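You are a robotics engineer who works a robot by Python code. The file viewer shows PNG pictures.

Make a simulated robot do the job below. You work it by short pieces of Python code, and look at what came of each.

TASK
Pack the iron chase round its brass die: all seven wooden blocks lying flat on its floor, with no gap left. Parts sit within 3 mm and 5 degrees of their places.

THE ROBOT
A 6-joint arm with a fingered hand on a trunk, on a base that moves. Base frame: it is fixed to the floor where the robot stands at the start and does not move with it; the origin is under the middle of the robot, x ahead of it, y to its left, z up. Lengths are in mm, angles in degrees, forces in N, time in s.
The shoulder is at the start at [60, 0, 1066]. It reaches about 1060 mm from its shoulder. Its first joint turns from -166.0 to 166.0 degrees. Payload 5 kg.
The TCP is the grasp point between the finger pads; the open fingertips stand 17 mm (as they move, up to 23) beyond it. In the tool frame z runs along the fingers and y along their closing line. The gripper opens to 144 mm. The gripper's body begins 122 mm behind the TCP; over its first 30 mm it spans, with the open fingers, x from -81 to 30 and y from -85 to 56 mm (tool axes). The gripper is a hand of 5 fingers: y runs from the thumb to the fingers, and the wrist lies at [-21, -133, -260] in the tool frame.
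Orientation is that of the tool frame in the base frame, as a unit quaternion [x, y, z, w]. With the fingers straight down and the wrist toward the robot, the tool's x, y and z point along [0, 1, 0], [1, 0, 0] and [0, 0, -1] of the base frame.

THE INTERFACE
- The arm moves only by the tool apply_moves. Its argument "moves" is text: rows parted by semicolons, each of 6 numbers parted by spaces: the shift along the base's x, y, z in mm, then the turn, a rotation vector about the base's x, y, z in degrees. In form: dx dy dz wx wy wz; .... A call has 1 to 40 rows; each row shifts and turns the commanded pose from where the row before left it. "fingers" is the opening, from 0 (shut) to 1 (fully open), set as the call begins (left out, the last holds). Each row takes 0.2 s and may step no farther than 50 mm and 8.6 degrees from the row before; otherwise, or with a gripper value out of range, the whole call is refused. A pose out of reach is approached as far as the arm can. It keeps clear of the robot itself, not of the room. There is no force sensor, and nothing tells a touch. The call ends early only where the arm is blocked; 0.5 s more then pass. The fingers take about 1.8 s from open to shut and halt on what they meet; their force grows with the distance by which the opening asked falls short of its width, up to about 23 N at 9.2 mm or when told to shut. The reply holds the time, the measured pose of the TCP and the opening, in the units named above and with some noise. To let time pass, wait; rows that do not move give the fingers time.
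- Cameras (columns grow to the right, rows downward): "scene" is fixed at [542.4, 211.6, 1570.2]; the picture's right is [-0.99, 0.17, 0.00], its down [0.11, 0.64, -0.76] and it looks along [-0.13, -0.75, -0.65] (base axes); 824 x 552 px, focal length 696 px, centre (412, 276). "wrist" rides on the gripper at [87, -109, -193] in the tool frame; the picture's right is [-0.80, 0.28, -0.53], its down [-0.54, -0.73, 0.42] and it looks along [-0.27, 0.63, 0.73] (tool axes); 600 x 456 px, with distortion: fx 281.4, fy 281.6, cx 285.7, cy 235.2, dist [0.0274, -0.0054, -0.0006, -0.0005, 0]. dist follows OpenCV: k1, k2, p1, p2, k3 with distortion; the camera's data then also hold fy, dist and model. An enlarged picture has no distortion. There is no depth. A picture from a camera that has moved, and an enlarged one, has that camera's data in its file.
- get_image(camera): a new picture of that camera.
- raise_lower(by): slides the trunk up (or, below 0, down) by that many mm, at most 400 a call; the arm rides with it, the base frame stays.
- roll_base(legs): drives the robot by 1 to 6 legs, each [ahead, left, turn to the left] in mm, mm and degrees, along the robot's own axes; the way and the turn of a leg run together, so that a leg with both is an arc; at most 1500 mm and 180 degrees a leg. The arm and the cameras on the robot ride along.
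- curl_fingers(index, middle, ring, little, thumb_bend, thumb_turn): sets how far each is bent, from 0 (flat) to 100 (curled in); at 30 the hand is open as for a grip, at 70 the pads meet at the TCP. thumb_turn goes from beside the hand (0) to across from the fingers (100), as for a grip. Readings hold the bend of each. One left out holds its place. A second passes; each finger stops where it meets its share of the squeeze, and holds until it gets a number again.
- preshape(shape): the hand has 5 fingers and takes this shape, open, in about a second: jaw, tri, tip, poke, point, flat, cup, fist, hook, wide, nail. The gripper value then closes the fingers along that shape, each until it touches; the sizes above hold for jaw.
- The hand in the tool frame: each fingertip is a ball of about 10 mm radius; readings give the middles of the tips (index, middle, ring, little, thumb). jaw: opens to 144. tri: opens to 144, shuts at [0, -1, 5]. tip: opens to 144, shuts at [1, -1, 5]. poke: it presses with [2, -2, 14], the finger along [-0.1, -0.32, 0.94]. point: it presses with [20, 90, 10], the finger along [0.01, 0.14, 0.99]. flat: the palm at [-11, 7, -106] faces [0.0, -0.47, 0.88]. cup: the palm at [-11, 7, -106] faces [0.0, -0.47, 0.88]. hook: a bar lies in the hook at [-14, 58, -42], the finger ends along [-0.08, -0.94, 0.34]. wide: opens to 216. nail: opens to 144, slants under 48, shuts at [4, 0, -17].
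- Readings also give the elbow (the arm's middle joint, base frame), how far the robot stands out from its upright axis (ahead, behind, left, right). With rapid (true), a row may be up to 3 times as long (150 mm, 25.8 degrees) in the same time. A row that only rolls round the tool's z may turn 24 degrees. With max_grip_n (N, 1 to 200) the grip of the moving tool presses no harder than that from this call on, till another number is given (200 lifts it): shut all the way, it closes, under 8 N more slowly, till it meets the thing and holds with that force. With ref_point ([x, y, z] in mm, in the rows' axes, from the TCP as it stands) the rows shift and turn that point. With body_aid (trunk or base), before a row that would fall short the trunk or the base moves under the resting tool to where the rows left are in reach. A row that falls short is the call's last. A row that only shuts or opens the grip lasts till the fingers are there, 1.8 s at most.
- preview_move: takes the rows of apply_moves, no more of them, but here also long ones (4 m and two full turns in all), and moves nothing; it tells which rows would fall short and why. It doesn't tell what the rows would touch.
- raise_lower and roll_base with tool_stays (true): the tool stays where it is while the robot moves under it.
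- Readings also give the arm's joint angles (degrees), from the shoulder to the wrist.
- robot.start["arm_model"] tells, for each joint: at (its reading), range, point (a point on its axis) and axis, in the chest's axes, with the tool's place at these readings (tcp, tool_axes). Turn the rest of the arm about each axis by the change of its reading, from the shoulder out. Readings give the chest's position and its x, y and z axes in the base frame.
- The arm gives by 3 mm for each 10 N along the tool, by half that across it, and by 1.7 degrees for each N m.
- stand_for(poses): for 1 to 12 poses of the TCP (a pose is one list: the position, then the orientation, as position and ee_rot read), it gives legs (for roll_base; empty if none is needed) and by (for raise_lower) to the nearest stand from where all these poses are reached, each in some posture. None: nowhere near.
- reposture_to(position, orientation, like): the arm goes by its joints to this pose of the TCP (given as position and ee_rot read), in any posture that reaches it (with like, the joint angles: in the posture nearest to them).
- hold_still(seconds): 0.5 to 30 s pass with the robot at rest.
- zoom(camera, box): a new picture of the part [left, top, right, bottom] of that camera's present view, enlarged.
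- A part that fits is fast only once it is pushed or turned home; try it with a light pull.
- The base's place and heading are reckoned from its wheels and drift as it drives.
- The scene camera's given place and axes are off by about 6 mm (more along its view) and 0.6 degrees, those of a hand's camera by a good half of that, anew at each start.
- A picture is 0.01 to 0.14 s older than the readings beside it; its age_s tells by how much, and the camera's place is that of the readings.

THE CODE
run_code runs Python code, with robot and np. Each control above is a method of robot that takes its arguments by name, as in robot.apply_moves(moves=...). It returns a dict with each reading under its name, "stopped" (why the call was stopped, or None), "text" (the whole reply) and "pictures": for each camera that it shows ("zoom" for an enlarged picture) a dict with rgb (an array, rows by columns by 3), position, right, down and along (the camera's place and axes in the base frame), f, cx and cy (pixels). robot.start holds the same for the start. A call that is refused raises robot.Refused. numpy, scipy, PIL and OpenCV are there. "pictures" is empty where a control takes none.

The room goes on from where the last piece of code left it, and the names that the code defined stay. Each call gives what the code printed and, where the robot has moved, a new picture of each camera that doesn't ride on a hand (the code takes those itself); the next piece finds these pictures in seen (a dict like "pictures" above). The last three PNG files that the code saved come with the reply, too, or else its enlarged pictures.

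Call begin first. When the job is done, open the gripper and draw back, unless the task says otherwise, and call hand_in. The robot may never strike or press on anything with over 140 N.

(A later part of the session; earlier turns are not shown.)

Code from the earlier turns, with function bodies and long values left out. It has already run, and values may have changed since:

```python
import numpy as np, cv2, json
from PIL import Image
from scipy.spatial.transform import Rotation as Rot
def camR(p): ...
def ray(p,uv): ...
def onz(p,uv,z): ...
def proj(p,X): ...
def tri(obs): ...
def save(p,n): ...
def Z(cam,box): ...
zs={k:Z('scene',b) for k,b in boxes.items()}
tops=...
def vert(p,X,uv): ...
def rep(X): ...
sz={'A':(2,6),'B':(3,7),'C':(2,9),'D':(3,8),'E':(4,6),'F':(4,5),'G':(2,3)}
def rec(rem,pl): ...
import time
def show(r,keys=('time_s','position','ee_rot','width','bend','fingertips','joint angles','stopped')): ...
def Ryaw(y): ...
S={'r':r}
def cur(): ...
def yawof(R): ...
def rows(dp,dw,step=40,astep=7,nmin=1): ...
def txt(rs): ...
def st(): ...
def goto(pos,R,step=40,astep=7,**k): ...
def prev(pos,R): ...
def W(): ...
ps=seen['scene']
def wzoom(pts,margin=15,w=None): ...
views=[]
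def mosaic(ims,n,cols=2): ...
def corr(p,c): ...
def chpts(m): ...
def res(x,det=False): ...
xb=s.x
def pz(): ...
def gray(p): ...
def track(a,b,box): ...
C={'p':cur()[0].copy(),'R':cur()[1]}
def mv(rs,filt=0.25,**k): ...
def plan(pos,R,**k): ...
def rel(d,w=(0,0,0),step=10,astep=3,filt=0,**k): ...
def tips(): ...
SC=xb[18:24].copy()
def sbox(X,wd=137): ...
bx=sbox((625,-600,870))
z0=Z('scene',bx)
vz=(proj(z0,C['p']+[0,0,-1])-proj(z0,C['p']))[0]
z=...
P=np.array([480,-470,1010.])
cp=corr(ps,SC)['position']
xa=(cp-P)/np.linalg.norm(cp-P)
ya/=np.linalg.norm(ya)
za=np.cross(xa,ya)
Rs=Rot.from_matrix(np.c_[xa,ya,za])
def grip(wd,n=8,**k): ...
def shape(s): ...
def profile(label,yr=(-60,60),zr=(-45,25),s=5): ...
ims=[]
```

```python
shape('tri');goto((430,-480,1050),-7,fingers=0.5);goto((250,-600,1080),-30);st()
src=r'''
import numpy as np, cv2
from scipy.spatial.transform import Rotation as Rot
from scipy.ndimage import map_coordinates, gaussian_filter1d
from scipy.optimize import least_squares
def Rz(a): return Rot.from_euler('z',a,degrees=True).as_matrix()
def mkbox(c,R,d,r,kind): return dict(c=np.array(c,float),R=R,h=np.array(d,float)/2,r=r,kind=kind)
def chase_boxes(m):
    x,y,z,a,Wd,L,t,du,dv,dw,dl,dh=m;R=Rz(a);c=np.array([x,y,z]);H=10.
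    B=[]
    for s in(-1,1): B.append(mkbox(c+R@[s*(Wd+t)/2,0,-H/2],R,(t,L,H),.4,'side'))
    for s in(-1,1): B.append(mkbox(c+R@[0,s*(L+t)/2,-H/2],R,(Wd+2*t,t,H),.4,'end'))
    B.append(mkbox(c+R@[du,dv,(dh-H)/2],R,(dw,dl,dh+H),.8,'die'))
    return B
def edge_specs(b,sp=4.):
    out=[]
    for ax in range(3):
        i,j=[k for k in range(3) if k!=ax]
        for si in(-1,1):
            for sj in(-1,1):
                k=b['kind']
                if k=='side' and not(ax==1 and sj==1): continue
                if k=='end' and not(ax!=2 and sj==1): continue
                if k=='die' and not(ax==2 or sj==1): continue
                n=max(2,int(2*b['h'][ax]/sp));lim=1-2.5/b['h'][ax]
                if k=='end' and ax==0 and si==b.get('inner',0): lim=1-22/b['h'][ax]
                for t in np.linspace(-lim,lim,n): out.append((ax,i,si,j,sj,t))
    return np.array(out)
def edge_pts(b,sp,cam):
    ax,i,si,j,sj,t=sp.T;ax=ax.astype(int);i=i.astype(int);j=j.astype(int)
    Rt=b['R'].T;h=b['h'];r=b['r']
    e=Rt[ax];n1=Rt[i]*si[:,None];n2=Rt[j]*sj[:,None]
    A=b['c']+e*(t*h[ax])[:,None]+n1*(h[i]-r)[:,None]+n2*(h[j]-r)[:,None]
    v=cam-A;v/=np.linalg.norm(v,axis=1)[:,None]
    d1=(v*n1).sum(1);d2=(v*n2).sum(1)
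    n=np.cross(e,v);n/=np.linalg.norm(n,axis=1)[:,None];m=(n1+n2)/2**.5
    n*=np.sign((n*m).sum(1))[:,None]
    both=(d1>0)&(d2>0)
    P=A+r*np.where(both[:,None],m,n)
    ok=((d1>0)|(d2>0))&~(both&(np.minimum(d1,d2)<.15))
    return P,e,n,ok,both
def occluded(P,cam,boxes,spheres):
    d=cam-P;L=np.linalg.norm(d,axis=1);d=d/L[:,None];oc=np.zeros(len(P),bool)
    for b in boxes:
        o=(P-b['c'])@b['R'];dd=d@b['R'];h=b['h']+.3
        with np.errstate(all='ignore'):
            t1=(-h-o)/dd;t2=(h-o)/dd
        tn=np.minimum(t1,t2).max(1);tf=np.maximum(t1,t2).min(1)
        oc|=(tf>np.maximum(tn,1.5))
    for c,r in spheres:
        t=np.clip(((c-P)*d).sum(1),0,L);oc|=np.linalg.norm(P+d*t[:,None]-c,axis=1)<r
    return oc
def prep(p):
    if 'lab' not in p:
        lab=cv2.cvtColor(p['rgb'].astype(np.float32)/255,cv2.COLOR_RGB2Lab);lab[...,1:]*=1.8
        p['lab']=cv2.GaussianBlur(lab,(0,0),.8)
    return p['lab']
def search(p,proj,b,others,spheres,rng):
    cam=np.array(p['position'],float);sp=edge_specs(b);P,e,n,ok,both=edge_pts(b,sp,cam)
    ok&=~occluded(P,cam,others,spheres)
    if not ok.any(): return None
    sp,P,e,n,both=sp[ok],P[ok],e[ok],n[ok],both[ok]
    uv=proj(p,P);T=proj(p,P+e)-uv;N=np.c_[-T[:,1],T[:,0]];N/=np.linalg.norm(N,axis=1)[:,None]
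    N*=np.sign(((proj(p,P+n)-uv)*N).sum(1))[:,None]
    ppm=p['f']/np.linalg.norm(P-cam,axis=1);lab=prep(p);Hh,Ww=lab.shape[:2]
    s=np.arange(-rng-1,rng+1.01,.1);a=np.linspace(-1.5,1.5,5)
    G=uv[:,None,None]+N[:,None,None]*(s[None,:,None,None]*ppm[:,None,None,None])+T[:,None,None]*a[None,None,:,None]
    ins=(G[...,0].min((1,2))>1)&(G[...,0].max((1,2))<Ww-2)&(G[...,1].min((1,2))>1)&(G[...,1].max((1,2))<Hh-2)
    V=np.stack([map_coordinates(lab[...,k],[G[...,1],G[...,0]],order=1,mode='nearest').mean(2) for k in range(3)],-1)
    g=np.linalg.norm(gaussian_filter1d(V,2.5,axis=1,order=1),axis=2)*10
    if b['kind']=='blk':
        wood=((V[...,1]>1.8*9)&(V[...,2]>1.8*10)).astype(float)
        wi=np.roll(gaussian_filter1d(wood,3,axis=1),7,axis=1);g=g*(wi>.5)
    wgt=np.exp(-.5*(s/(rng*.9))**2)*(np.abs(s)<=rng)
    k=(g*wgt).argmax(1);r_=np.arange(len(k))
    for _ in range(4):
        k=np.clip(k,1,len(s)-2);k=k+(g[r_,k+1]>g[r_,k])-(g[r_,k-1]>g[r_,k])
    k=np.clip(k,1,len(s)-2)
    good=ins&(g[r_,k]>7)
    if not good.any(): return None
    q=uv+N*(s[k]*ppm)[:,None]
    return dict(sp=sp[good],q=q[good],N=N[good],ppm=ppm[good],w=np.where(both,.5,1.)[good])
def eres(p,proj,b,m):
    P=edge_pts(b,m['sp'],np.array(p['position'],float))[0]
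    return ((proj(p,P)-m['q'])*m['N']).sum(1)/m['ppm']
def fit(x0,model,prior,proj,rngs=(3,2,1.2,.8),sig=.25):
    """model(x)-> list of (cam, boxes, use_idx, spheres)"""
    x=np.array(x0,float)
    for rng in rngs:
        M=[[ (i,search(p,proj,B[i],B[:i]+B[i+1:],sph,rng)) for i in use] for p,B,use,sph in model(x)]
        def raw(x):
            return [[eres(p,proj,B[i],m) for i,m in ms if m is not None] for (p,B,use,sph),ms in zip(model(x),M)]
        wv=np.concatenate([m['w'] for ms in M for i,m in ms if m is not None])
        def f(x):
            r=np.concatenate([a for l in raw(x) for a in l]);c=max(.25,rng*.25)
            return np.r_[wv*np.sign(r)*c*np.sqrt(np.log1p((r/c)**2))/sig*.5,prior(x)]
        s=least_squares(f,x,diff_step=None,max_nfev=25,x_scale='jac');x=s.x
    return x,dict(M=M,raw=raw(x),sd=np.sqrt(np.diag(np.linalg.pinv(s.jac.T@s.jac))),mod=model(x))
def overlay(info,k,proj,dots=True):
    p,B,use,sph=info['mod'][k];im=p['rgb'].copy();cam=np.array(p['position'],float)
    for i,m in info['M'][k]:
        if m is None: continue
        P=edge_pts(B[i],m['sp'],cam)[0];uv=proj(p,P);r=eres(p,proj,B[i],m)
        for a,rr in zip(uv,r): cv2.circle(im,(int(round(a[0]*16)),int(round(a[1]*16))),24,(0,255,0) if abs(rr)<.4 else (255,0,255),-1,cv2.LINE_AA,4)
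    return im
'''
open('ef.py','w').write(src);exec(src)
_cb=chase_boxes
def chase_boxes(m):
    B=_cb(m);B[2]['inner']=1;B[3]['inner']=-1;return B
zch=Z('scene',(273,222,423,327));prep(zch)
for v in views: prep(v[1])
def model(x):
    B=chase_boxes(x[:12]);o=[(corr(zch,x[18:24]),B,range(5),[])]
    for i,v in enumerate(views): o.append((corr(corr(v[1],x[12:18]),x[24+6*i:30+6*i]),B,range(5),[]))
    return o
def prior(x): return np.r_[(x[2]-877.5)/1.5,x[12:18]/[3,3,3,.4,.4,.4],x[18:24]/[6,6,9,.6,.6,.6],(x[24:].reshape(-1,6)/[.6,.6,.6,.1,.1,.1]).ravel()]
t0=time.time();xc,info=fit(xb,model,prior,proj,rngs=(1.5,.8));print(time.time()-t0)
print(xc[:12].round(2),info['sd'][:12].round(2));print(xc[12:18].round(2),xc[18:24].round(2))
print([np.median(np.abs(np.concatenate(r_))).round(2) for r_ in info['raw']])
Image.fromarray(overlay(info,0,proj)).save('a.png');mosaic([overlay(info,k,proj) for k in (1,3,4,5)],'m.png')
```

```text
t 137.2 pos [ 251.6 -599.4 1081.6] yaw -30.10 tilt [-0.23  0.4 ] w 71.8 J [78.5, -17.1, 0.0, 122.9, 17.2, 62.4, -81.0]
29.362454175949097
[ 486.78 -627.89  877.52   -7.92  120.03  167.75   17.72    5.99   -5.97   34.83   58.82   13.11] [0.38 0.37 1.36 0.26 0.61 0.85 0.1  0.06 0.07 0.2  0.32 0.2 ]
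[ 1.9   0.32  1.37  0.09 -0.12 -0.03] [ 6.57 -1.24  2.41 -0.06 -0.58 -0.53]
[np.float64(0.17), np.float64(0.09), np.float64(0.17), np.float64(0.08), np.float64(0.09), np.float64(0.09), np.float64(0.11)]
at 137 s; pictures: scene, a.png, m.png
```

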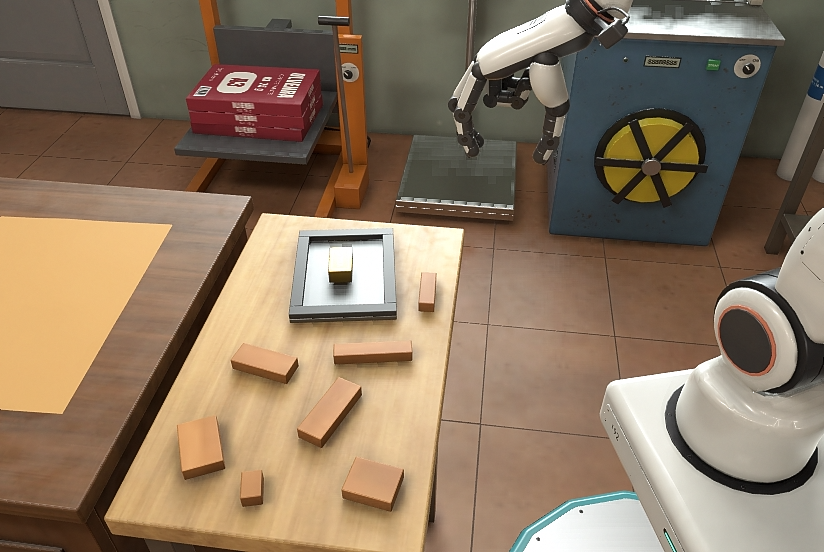

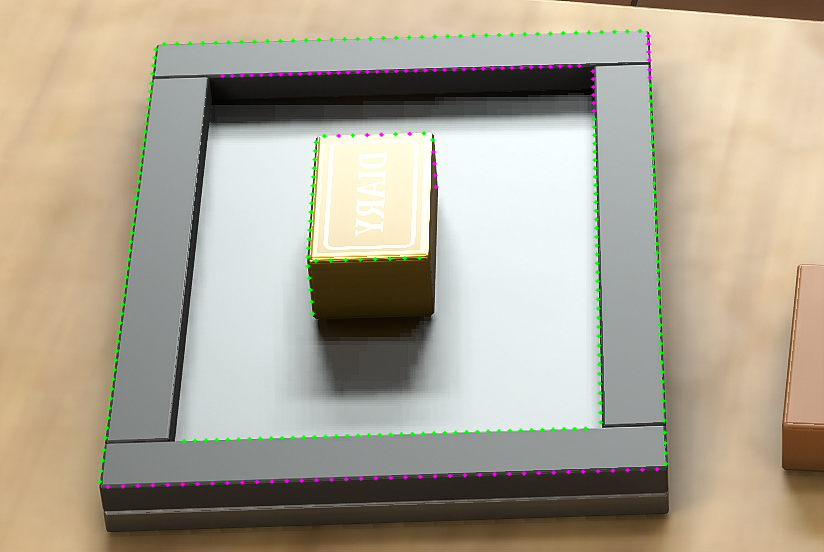

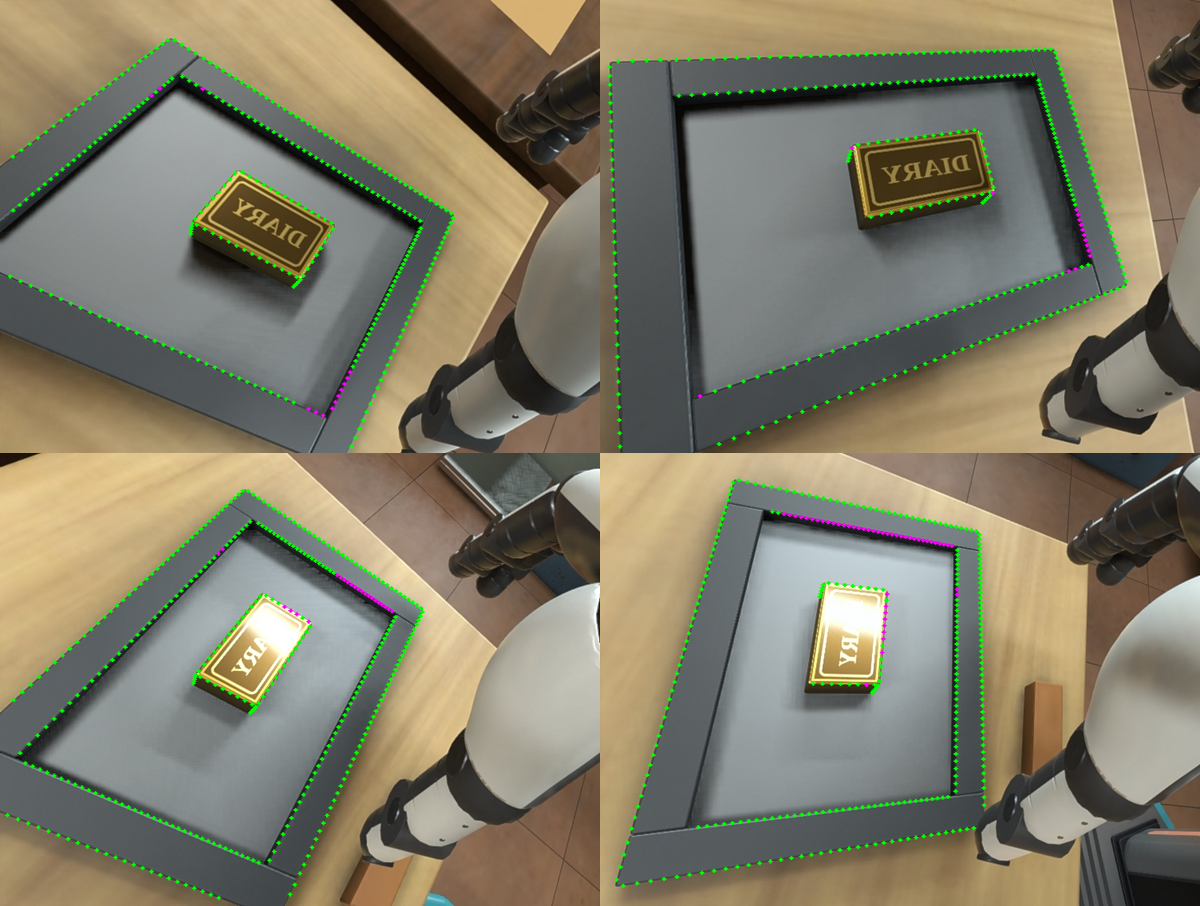

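```python
SC=xc[18:24].copy();WC=xc[12:18].copy();CM=xc[:12].copy()
TZ=860.5
BL={};ov=[]
for k in tops:
    prep(zs[k]);pk=corr(zs[k],SC)
    X=onz(pk,tops[k],TZ+18);e=np.roll(X,-1,0)-X;l=np.linalg.norm(e,axis=1);i=int(l[1]>l[0])
    x0=np.r_[X.mean(0)[:2],np.degrees(np.arctan2(e[i,1],e[i,0])),l[i],l[1-i],18]
    model=lambda x:[(pk,[mkbox([x[0],x[1],TZ+x[5]/2],Rz(x[2]),x[3:6],1.0,'blk')],[0],[])]
    x,info=fit(x0,model,lambda x:np.array([(x[5]-18)/1.]),proj,rngs=(1.5,.8))
    BL[k]=x;print(k,x.round(2),np.median(np.abs(info['raw'][0][0])).round(2),np.array(sz[k][::-1])*12-x[3:5].round(2))
    ov.append(overlay(info,0,proj)[40:510,160:680])
mosaic(ov[:4],'m.png')
```

```text
A [ 368.87 -559.02   75.29   70.66   23.46   17.61] 0.08 [1.34 0.54]
B [ 614.35 -456.94  149.78   83.04   35.16   17.74] 0.01 [0.96 0.84]
C [ 467.62 -449.71  173.21  107.31   23.08   17.71] 0.03 [0.69 0.92]
D [ 534.82 -358.61   51.47   94.84   35.23   17.91] 0.01 [1.16 0.77]
E [ 693.66 -334.18   98.22   71.01   47.38   17.67] 0.01 [0.99 0.62]
F [ 496.47 -245.38  152.27   59.35   47.14   17.92] 0.02 [0.65 0.86]
G [ 633.29 -264.85   87.21   35.18   23.48   17.91] 0.01 [0.82 0.52]
at 137 s; pictures: m.png
```

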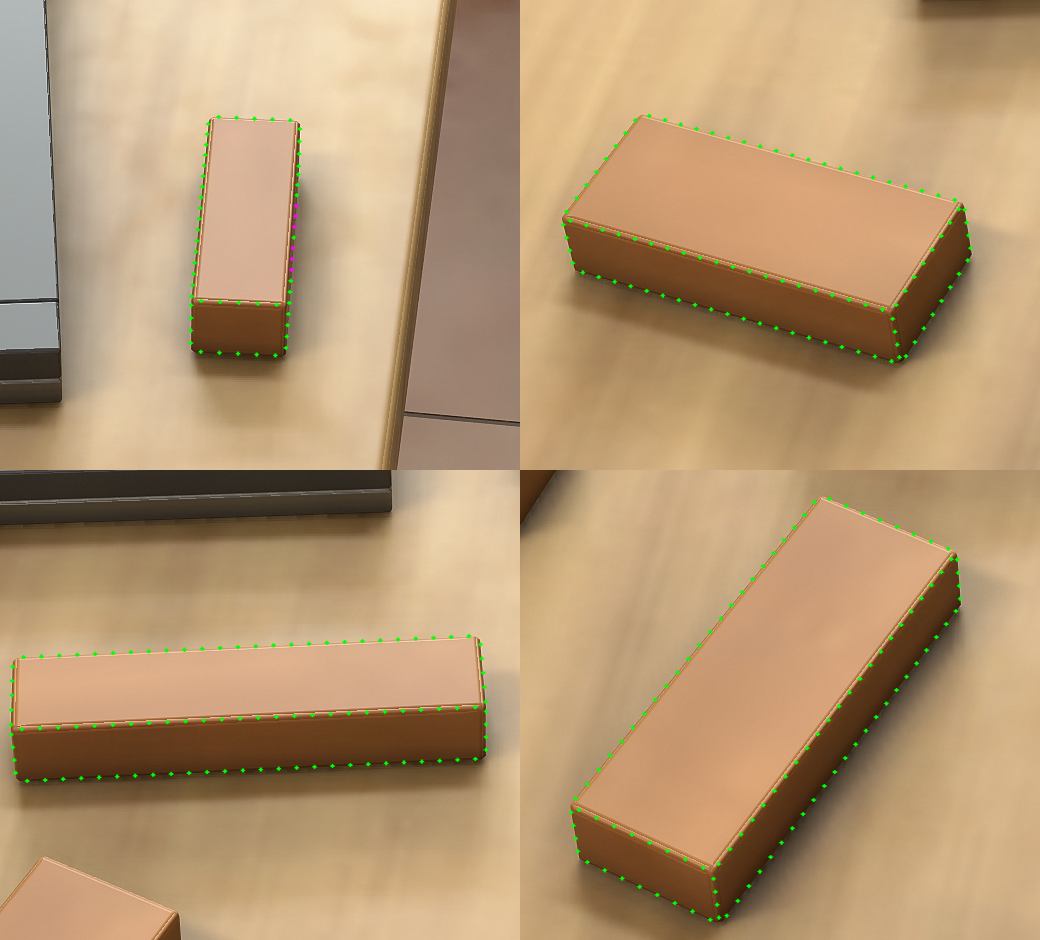

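```python
DIM={k:np.array([sz[k][1]*12-.7,sz[k][0]*12-.7,18.]) for k in sz}
POSE={k:(np.r_[BL[k][:2],TZ+9],Rz(BL[k][2])) for k in BL}
def bbox(k,pose=None):
    c,R=pose or POSE[k];return mkbox(c,R,DIM[k],1.,'blk')
def corners(b): return np.array([b['c']+b['R']@(b['h']*[i,j,l]) for i in(-1,1) for j in(-1,1) for l in(-1,1)])
FZ=CM[2]-10
def ch2w(u,v,h=0): return np.r_[CM[:2],FZ+h]+Rz(CM[3])@[u-60,v-84,0]
def w2ch(X): return (np.array(X)-np.r_[CM[:2],FZ])@Rz(CM[3])+[60,84,0]
def hand_spheres():
    p,R=cur();ft=np.array(S['r']['fingertips']);o=[]
    for i in range(5):
        t=ft[i];o.append((t,11.5))
        if t[2]<-40: continue
        s=-1 if i==4 else 1
        j1=t+([0,-14,-28] if i==4 else [0,11,-21]);j2=np.array([0,-55,-75.]) if i==4 else np.array([t[0],max(55,t[1]+15),-45.]);j3=np.array([5,-70,-130.]) if i==4 else np.array([t[0],45,-110.])
        for a,b,r0,r1 in((t,j1,11.5,14),(j1,j2,14,15),(j2,j3,15,26 if i==4 else 15)):
            for q in np.linspace(0,1,5): o.append((a+(b-a)*q,r0+(r1-r0)*q))
    return [(p+R.apply(c),r_) for c,r_ in o]
def wcam():
    p,R=cur();w=dict(W0);w['position']=p+R.apply([87,-109,-193])
    for k_,v in zip(('right','down','along'),WAX): w[k_]=R.apply(v)
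    return w
W0={k:v for k,v in views[0][0].items() if k!='rgb'}
WAX=[[-0.797,0.2836,-0.5332],[-0.5418,-0.7258,0.4238],[-0.2667,0.6267,0.7323]]
def snap(k,pose=None,wm=45,swd=150):
    b=bbox(k,pose);S['r']=robot.hold_still(seconds=0.5)
    s_=Z('scene',sbox(b['c'],swd));w_=wzoom(corners(b),margin=wm,w=wcam());prep(s_);prep(w_);return s_,w_
def fit_table(k,pics,rngs=(4,2,1,.8)):
    s_,w_=pics;c,R=POSE[k];a=np.degrees(np.arctan2(R[1,0],R[0,0]));sph=hand_spheres();out=[]
    oth=[bbox(j) for j in POSE if j!=k]
    for cam in (corr(s_,SC),corr(w_,WC)):
        model=lambda x:[(cam,[bbox(k,(x[:3],Rz(x[3])))]+oth,[0],sph)]
        x,info=fit(np.r_[c,a],model,lambda x:np.array([(x[2]-c[2])/.05]),proj,rngs=rngs);out.append((x,info))
        print(k,x.round(2),np.median(np.abs(info['raw'][0][0])).round(2),len(info['raw'][0][0]))
    mosaic([overlay(i_,0,proj) for _,i_ in out],'m.png');return out
shape('tip');goto((450,-500,1020),-30,fingers=105/144)
goto((614.4,-456.9,915),-30.2);st()
pics=snap('B');o=fit_table('B',pics);print(S['r']['fingertips'])
```

```text
t 141.9 pos [ 616.8 -461.1  916.2] yaw -30.16 tilt [0.1  0.06] w 103.7 J [24.0, 14.0, 0.0, 114.3, -18.5, 17.5, 14.1]
B [ 614.39 -456.84  869.5   149.75] 0.1 95
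B [ 615.73 -457.33  869.5   149.61] 0.13 75
[[0.0, 63.4, 5.4], [-12.8, -5.0, -66.7], [-36.5, -10.2, -79.2], [-52.5, -11.9, -87.8], [-0.4, -63.3, 3.9]]
at 142 s; pictures: scene, m.png
```

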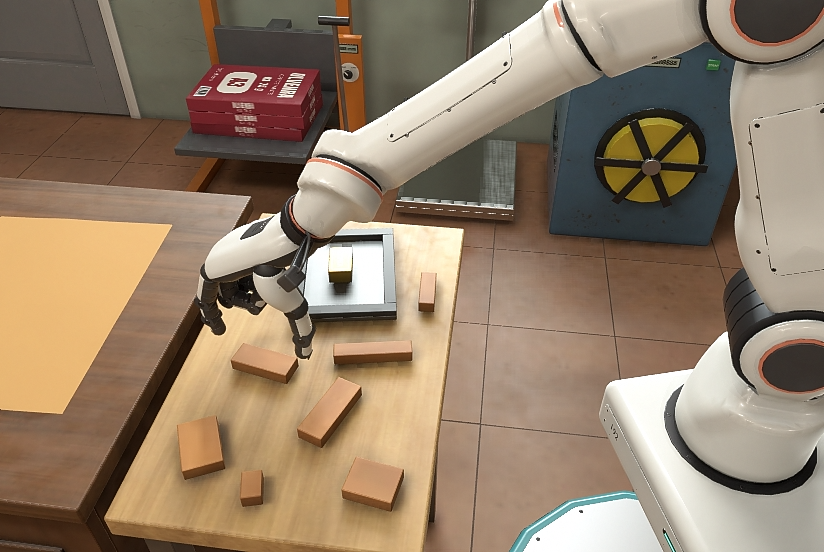

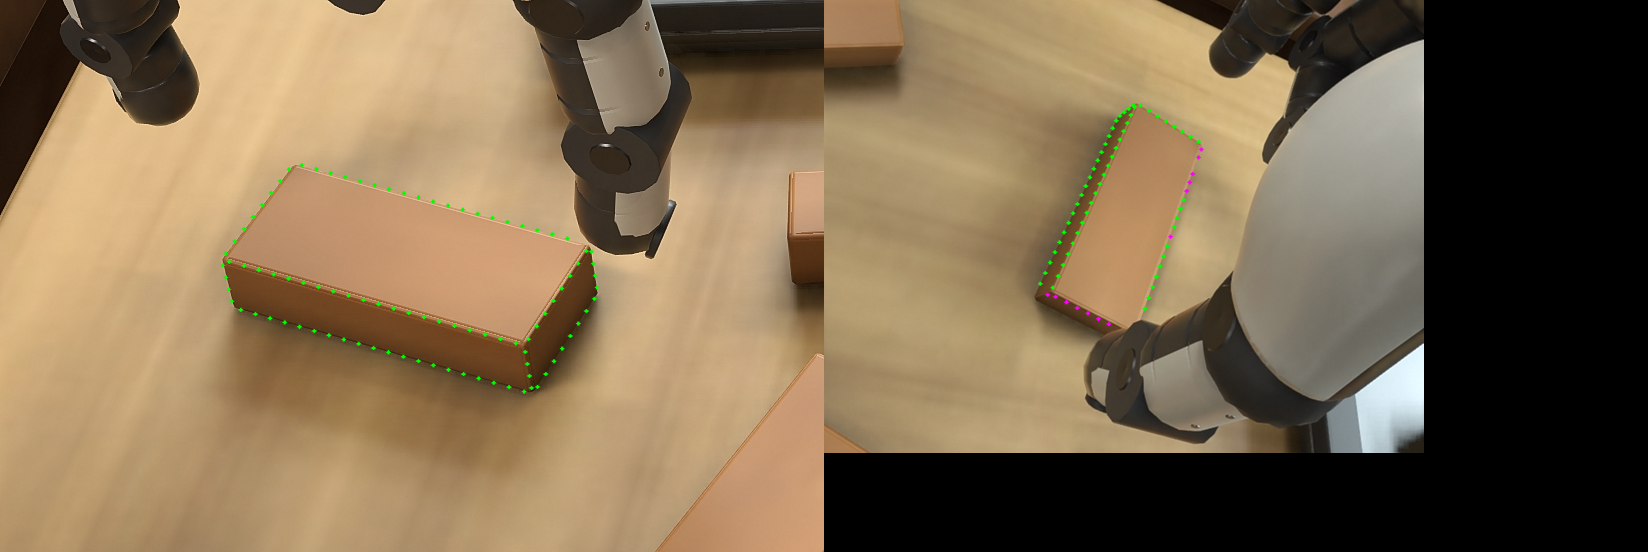

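```python
def settle(pos,R,n=3,tol=.9):
    if not isinstance(R,Rot): R=Ryaw(R)
    for i in range(n):
        p,Rm=cur();e=np.array(pos)-p;w=(R*Rm.inv()).as_rotvec(degrees=True)
        if np.linalg.norm(e)<tol and np.linalg.norm(w)<.35: break
        g=1. if np.linalg.norm(e)>2.5 else .7
        rel(e*g,w*.8)
    C['p']=(np.array(pos)+cur()[0])/2;C['R']=R
def go(pos,R,**k): goto(pos,R,**k);settle(pos,R)
settle((615.3,-457.2,915),-30.3);st()
goto((615.3,-457.2,890),-30.3,step=12);settle((615.3,-457.2,890),-30.3,n=1);goto((615.3,-457.2,880),-30.3,step=5);st()
pics=snap('B');o=fit_table('B',pics)
def intool(pose):
    p,R=cur();c,Rb=pose;m=R.inv().as_matrix()@Rb
    return R.inv().apply(c-p),m
print(intool((o[1][0][:3],Rz(o[1][0][3]))))
```

```text
t 144.2 pos [ 613.9 -455.   914.9] yaw -30.67 tilt [-0.1  -0.06] w 103.7 J [23.3, 13.7, 0.0, 115.0, -21.3, 17.4, 17.8]
t 146.7 pos [ 613.8 -456.9  879.5] yaw -30.51 tilt [-0.1  -0.06] w 103.7 J [23.5, 17.2, 0.0, 116.2, -26.8, 12.2, 26.0]
B [ 614.23 -456.78  869.5   149.6 ] 0.11 80
B [ 613.88 -456.27  869.5   149.58] 0.19 70
(array([ 0.59845197, -0.23718582, 10.20207362]), array([[-0.00161759, -0.99999718, -0.00173697],
       [-0.9999982 ,  0.00161931, -0.00099255],
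       [ 0.00099536,  0.00173536, -0.999998  ]]))
at 147 s; pictures: scene, m.png
```

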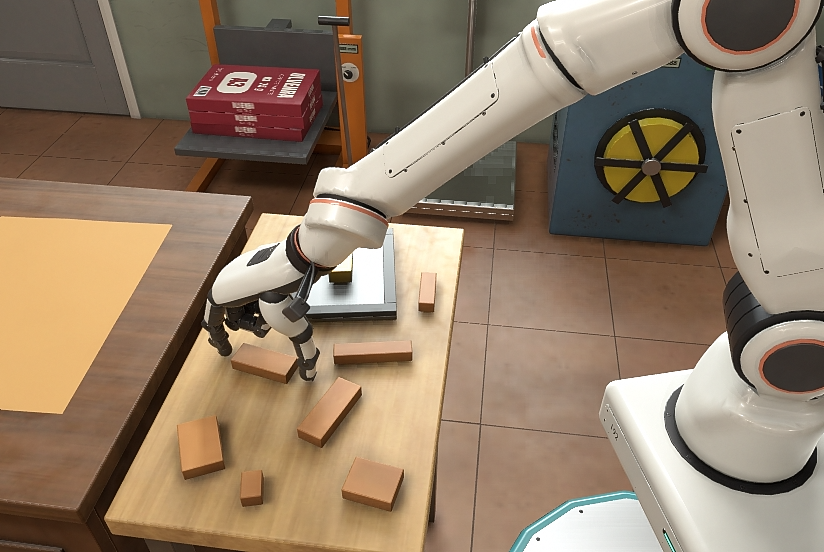

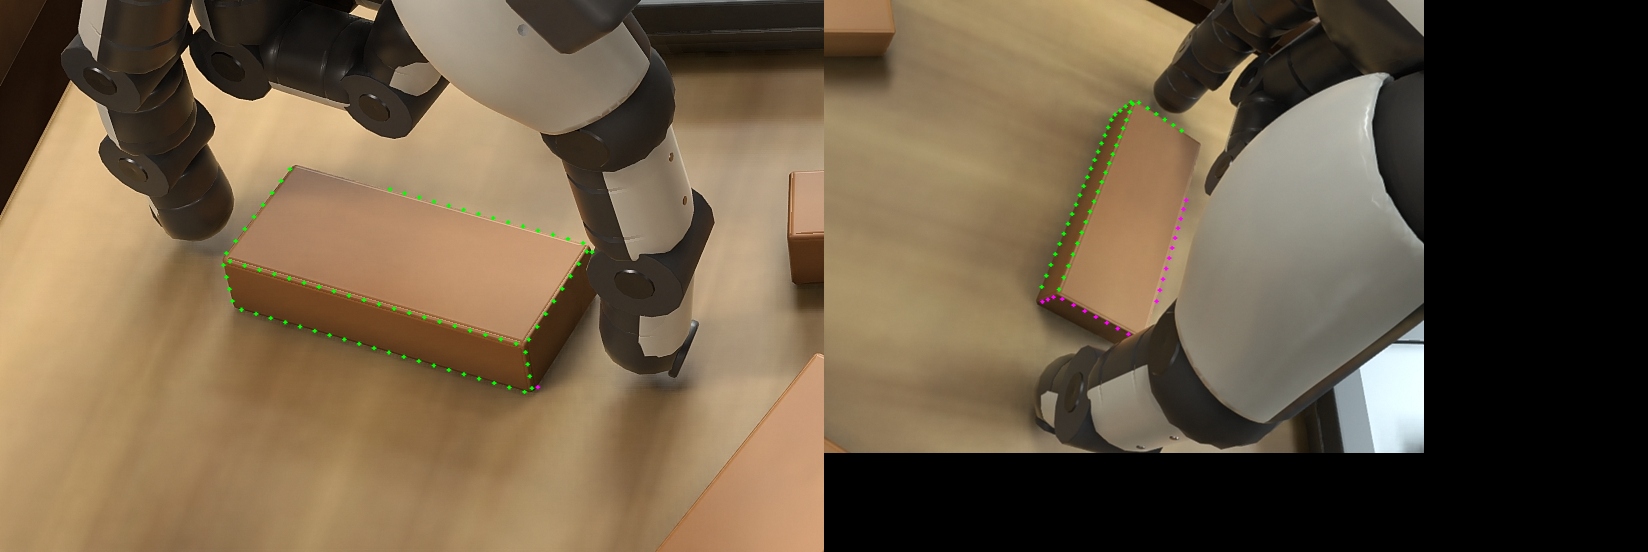

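```python
def fit_w(k,w_,pose,rngs=(2,1.2,.8),tiltsd=.3):
    c,R=pose;cam=corr(w_,WC);sph=hand_spheres()
    P_=lambda x:(c+x[:3],Rot.from_rotvec(x[3:6],degrees=True).as_matrix()@R)
    x,info=fit(np.zeros(6),lambda x:[(cam,[bbox(k,P_(x))],[0],sph)],lambda x:x/[8,8,8,tiltsd,tiltsd,5],proj,rngs=rngs)
    return P_(x),x,info
pw,x,info=fit_w('B',pics[1],POSE['B']);print(x.round(2),info['sd'].round(2),intool(pw)[0].round(2))
im=overlay(info,0,proj);im2=pics[0]['rgb'].copy()
def drawtips(im,cam,idx=(0,4)):
    for t in tips()[list(idx)]:
        uv=proj(cam,t)[0];cv2.circle(im,(int(uv[0]),int(uv[1])),int(10*cam['f']/np.linalg.norm(t-cam['position'])),(255,0,0),1)
drawtips(im,corr(pics[1],WC));drawtips(im2,corr(pics[0],SC))
mosaic([im2,im],'m.png')
```

```text
[ 1.26 -1.81 -3.77 -0.1  -0.02 -0.06] [0.38 0.56 0.79 0.29 0.29 0.26] [-0.65  2.51 13.97]
at 147 s; pictures: m.png
```

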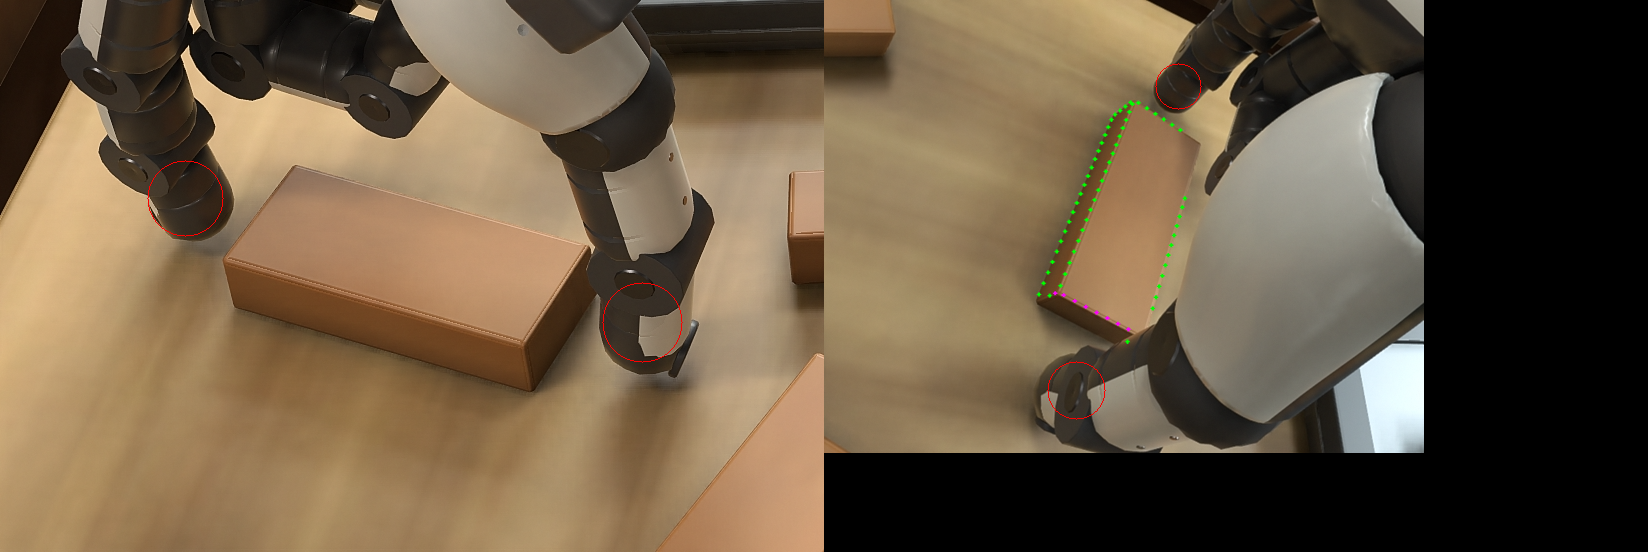

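```python
def wire(im,cam,b,s=1,col=(0,255,0)):
    sp=edge_specs(b,1.);P,e,n,ok,both=edge_pts(b,sp,np.array(cam['position']))
    for a in (proj(cam,P[ok])+.5)*s-.5: cv2.circle(im,(int(round(a[0])),int(round(a[1]))),0 if s==1 else 1,col,-1)
cam=corr(pics[1],WC)
im=cv2.resize(cam['rgb'],None,fx=3,fy=3,interpolation=cv2.INTER_CUBIC);a=im.copy()
wire(im,cam,bbox('B',pw),3);wire(im,cam,bbox('B',(o[1][0][:3],Rz(o[1][0][3]))),3,(0,0,255))
mosaic([a[250:1100,580:1200],im[250:1100,580:1200]],'m.png')
```

```text
at 147 s; pictures: m.png
```

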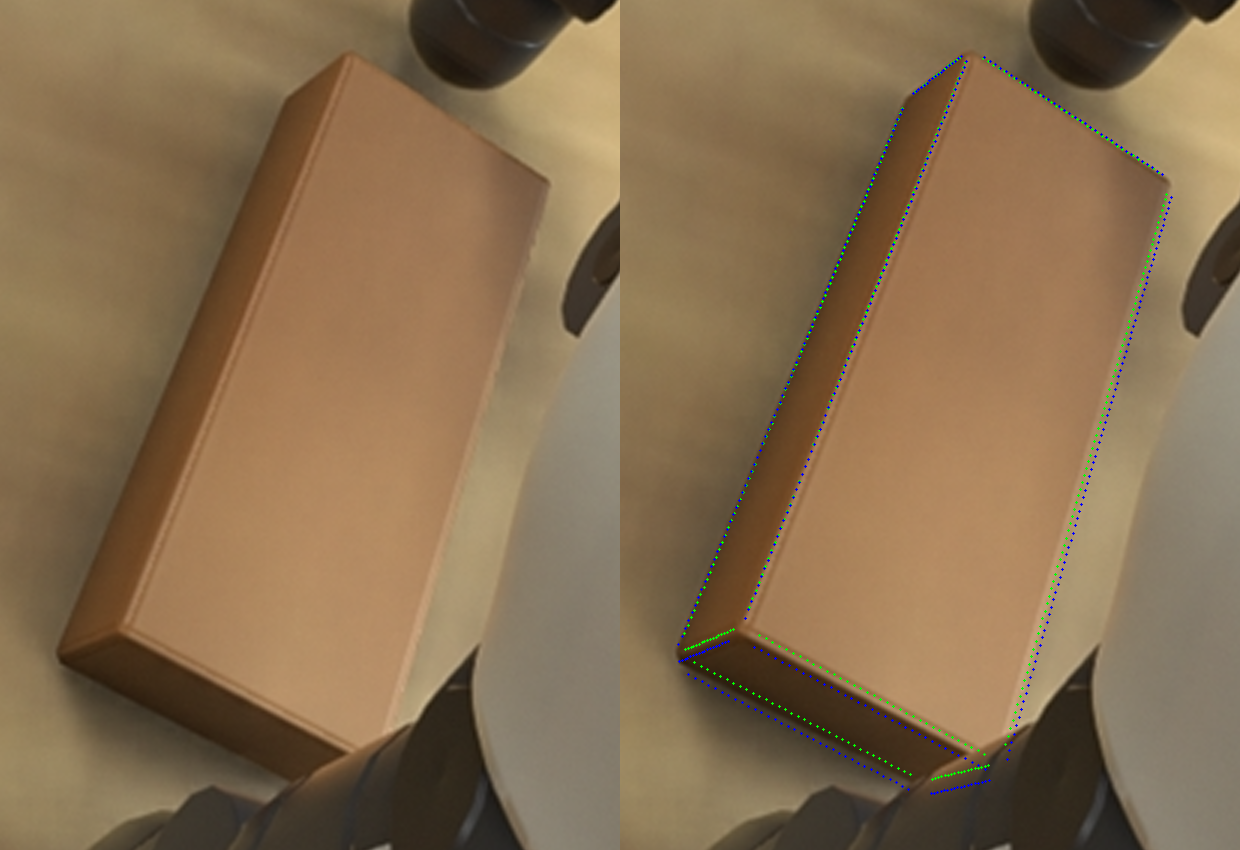

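```python
def prep(p):
    if 'lab2' not in p:
        im=cv2.GaussianBlur(p['rgb'].astype(np.float32),(0,0),.8)
        L=cv2.cvtColor(im/255,cv2.COLOR_RGB2Lab)[...,0]
        p['lab2']=np.dstack([L*.8,110*np.log((im[...,0]+8)/(im[...,1]+8)),35*np.log((im[...,1]+8)/(im[...,2]+8))])
    return p['lab2']
src2=src[src.index('def search'):src.index('def eres')].replace("((V[...,1]>1.8*9)&(V[...,2]>1.8*10))","(V[...,1]>(19 if not p.get('loose') else 10))")
exec(src2)
for q in pics: prep(q)
pw,x,info=fit_w('B',pics[1],POSE['B']);print(x.round(2),intool(pw)[0].round(2))
rel((-.7,-1.2,-1));st()
grip(88,n=4,max_grip_n=10);grip(0,n=6,max_grip_n=10);st();print(np.array(S['r']['fingertips'])[[0,4]])
p_,R_=cur();HELD=(R_.inv().apply(POSE['B'][0]-p_),R_.inv().as_matrix()@POSE['B'][1])
rel((0,0,24),step=8);st();print(np.array(S['r']['fingertips'])[[0,4]])
def heldpose():
    p,R=cur();return p+R.apply(HELD[0]),R.as_matrix()@HELD[1]
pics=snap('B',heldpose())
mosaic([pics[0]['rgb'],pics[1]['rgb']],'m.png')
```

```text
[ 0.45 -0.53 -1.92 -0.04  0.01 -0.06] [ 0.04  1.16 12.11]
t 147.7 pos [ 613.  -458.4  878.5] yaw -30.67 tilt [-0.1  -0.06] w 103.7 J [23.6, 17.1, 0.0, 116.5, -26.7, 12.0, 25.9]
t 150.9 pos [ 613.1 -458.3  878.4] yaw -30.67 tilt [-0.1  -0.06] w 77.7 J [23.6, 17.2, 0.0, 116.4, -26.7, 12.0, 26.0]
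[[  0.1  48.8   6. ]
 [  0.1 -50.6   3.7]]
t 152.0 pos [ 612.8 -457.4  904. ] yaw -30.51 tilt [ 0.06 -0.1 ] w 54.7 J [23.7, 14.7, 0.0, 115.7, -22.0, 15.5, 19.3]
[[  1.5  32.6   4.2]
 [  1.3 -33.4   3. ]]
at 154 s; pictures: scene, m.png
```

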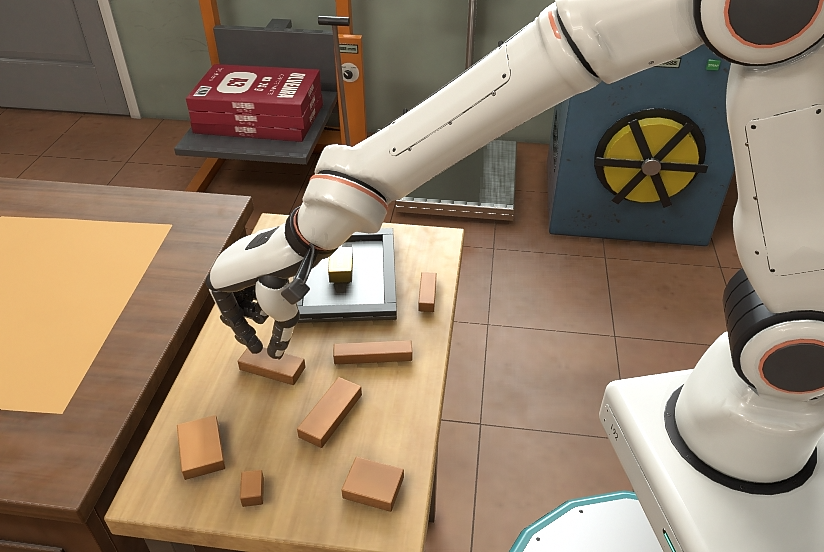

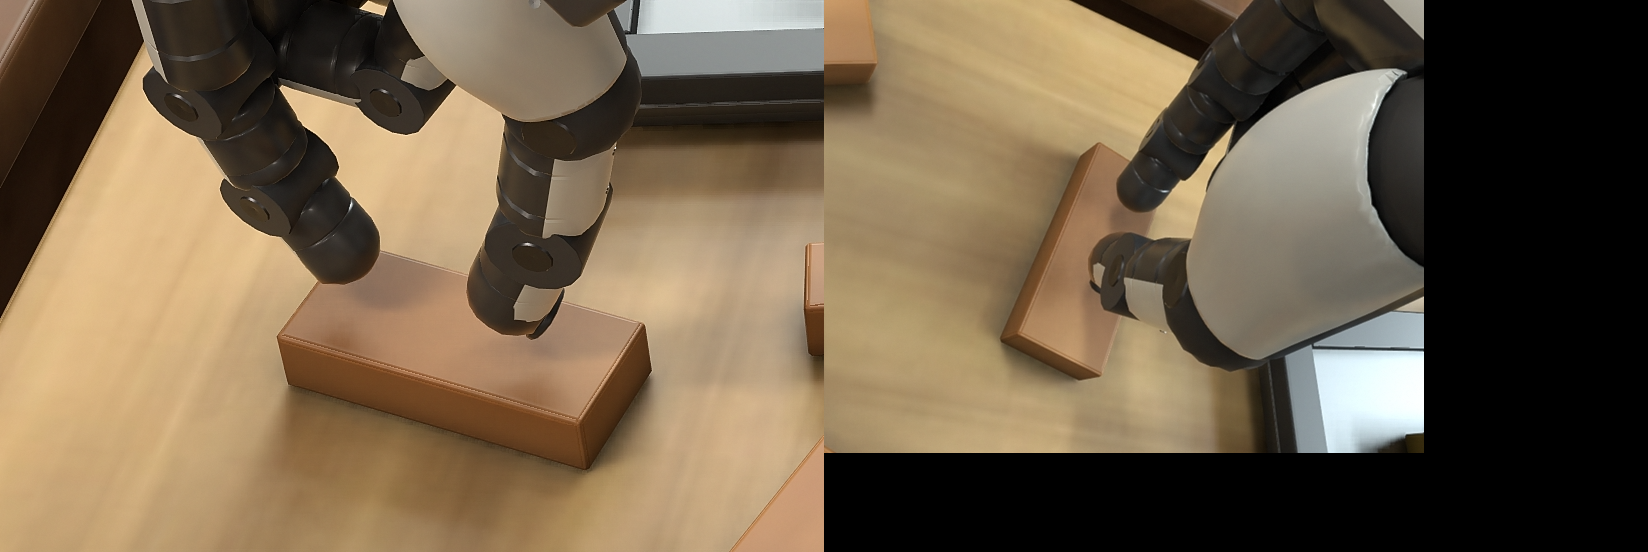

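```python
cs=o[0][1]['mod'][0][0];cw=o[1][1]['mod'][0][0]
cw2=dict(cw);cw2['position']=cw['position']-x[:3]
for nm,a,b in (('index',(195,202),(353,90)),('thumb',(639,334),(244,385))):
    print(nm,tri([(cs,a),(cw,b)]),tri([(cs,a),(cw2,b)]))
print(tri([(cs,(676,377)),(cw2,(226,430))]))
rel((0,0,15));grip(104)
def locate(k,uvs,cam):
    X=onz(cam,uvs,POSE[k][0][2]+9);e=np.roll(X,-1,0)-X;l=np.linalg.norm(e,axis=1);i=int(l[1]>l[0])
    POSE[k]=(np.r_[X.mean(0)[:2],POSE[k][0][2]],Rz(np.degrees(np.arctan2(e[i,1],e[i,0]))))
locate('B',[(349,241),(645,323),(582,421),(277,336)],corr(pics[0],SC))
pics=snap('B');o=fit_table('B',pics);POSE['B']=(o[0][0][:3],Rz(o[0][0][3]))
```

```text
index (array([ 666.22914516, -487.41998947,  874.4551298 ]), [np.float64(0.24775326465309705), np.float64(0.2477532646532076)]) (array([ 666.41198878, -487.84808583,  874.57563468]), [np.float64(0.6642957355192358), np.float64(0.6642957355193447)])
thumb (array([ 560.57484342, -423.78248177,  873.46555712]), [np.float64(0.32578641205764336), np.float64(0.32578641205760106)]) (array([ 560.3465793 , -424.49267234,  872.73267643]), [np.float64(0.068821886471402), np.float64(0.06882188647129962)])
(array([ 550.60059878, -423.06807258,  858.05844002]), [np.float64(2.3834343127157394), np.float64(2.3834343127157376)])
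B [ 605.32 -453.13  869.5   149.62] 0.11 91
B [ 606.5  -452.97  869.49  149.35] 0.11 76
at 158 s; pictures: scene, m.png
```

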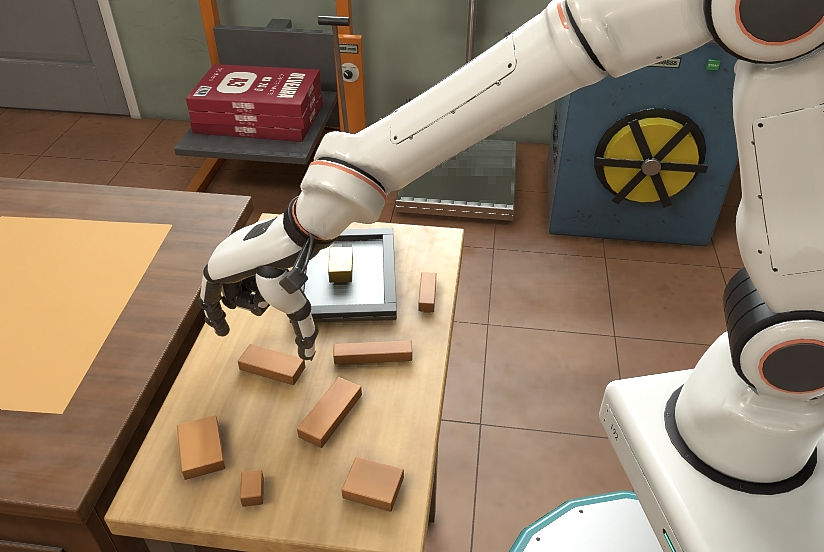

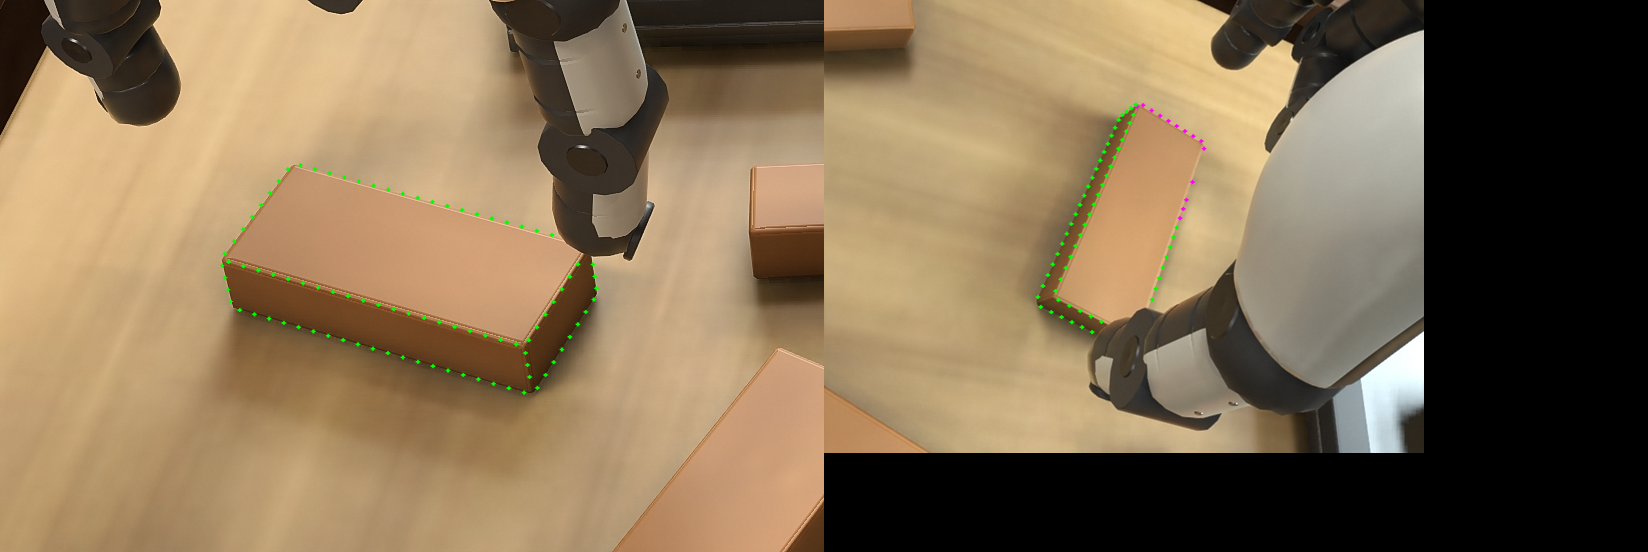

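```python
c=POSE['B'][0][:2]+[0.2,-.6]
go((c[0],c[1],900),-30.3,step=15)
goto((c[0],c[1],884),-30.3,step=8);settle((c[0],c[1],884),-30.3,n=1)
for i in range(4):
    rel((0,0,-1.5));print(C['p'].round(1),cur()[0],np.array(S['r']['fingertips'])[[0,4]].ravel())
def ft(): return np.array(S['r']['fingertips'])[[0,1,4]].ravel()
grip(90,n=4,max_grip_n=6);print(S['r']['width'],ft())
pa=snap('B',wm=30)
grip(0,n=6,max_grip_n=6);st();print(ft())
pb=snap('B',wm=30);print(S['r']['width'],ft())
mosaic([pa[0]['rgb'],pa[1]['rgb'],pb[0]['rgb'],pb[1]['rgb']],'m.png')
```

```text
[ 605.3 -453.2  882.6] [ 605.2 -454.3  883.1] [  0.1  61.2   6.2   0.  -64.2   3.6]
[ 605.3 -453.2  881. ] [ 604.5 -455.6  881.1] [  0.1  61.2   6.2   0.  -64.2   3.6]
[ 605.3 -453.2  879.6] [ 604.2 -454.8  881. ] [  0.1  61.2   6.2   0.  -64.2   3.6]
[ 605.3 -453.2  878. ] [ 604.9 -455.5  878.5] [  0.1  61.2   6.2   0.  -64.2   3.6]
90.1 [ -0.7  55.2   6.3 -12.   -5.3 -67.5   0.6 -55.8   3.7]
t 168.1 pos [ 604.9 -455.5  878.8] yaw -30.10 tilt [ 0.29 -0.5 ] w 79.7 J [23.7, 15.7, 0.0, 118.6, -28.9, 10.8, 28.0]
[ -0.9  49.2   6.7 -11.9  -3.2 -83.8   0.2 -50.8   5. ]
79.7 [ -0.9  49.2   6.7 -11.9  -3.2 -83.8   0.2 -50.8   5. ]
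at 169 s; pictures: scene, m.png
```

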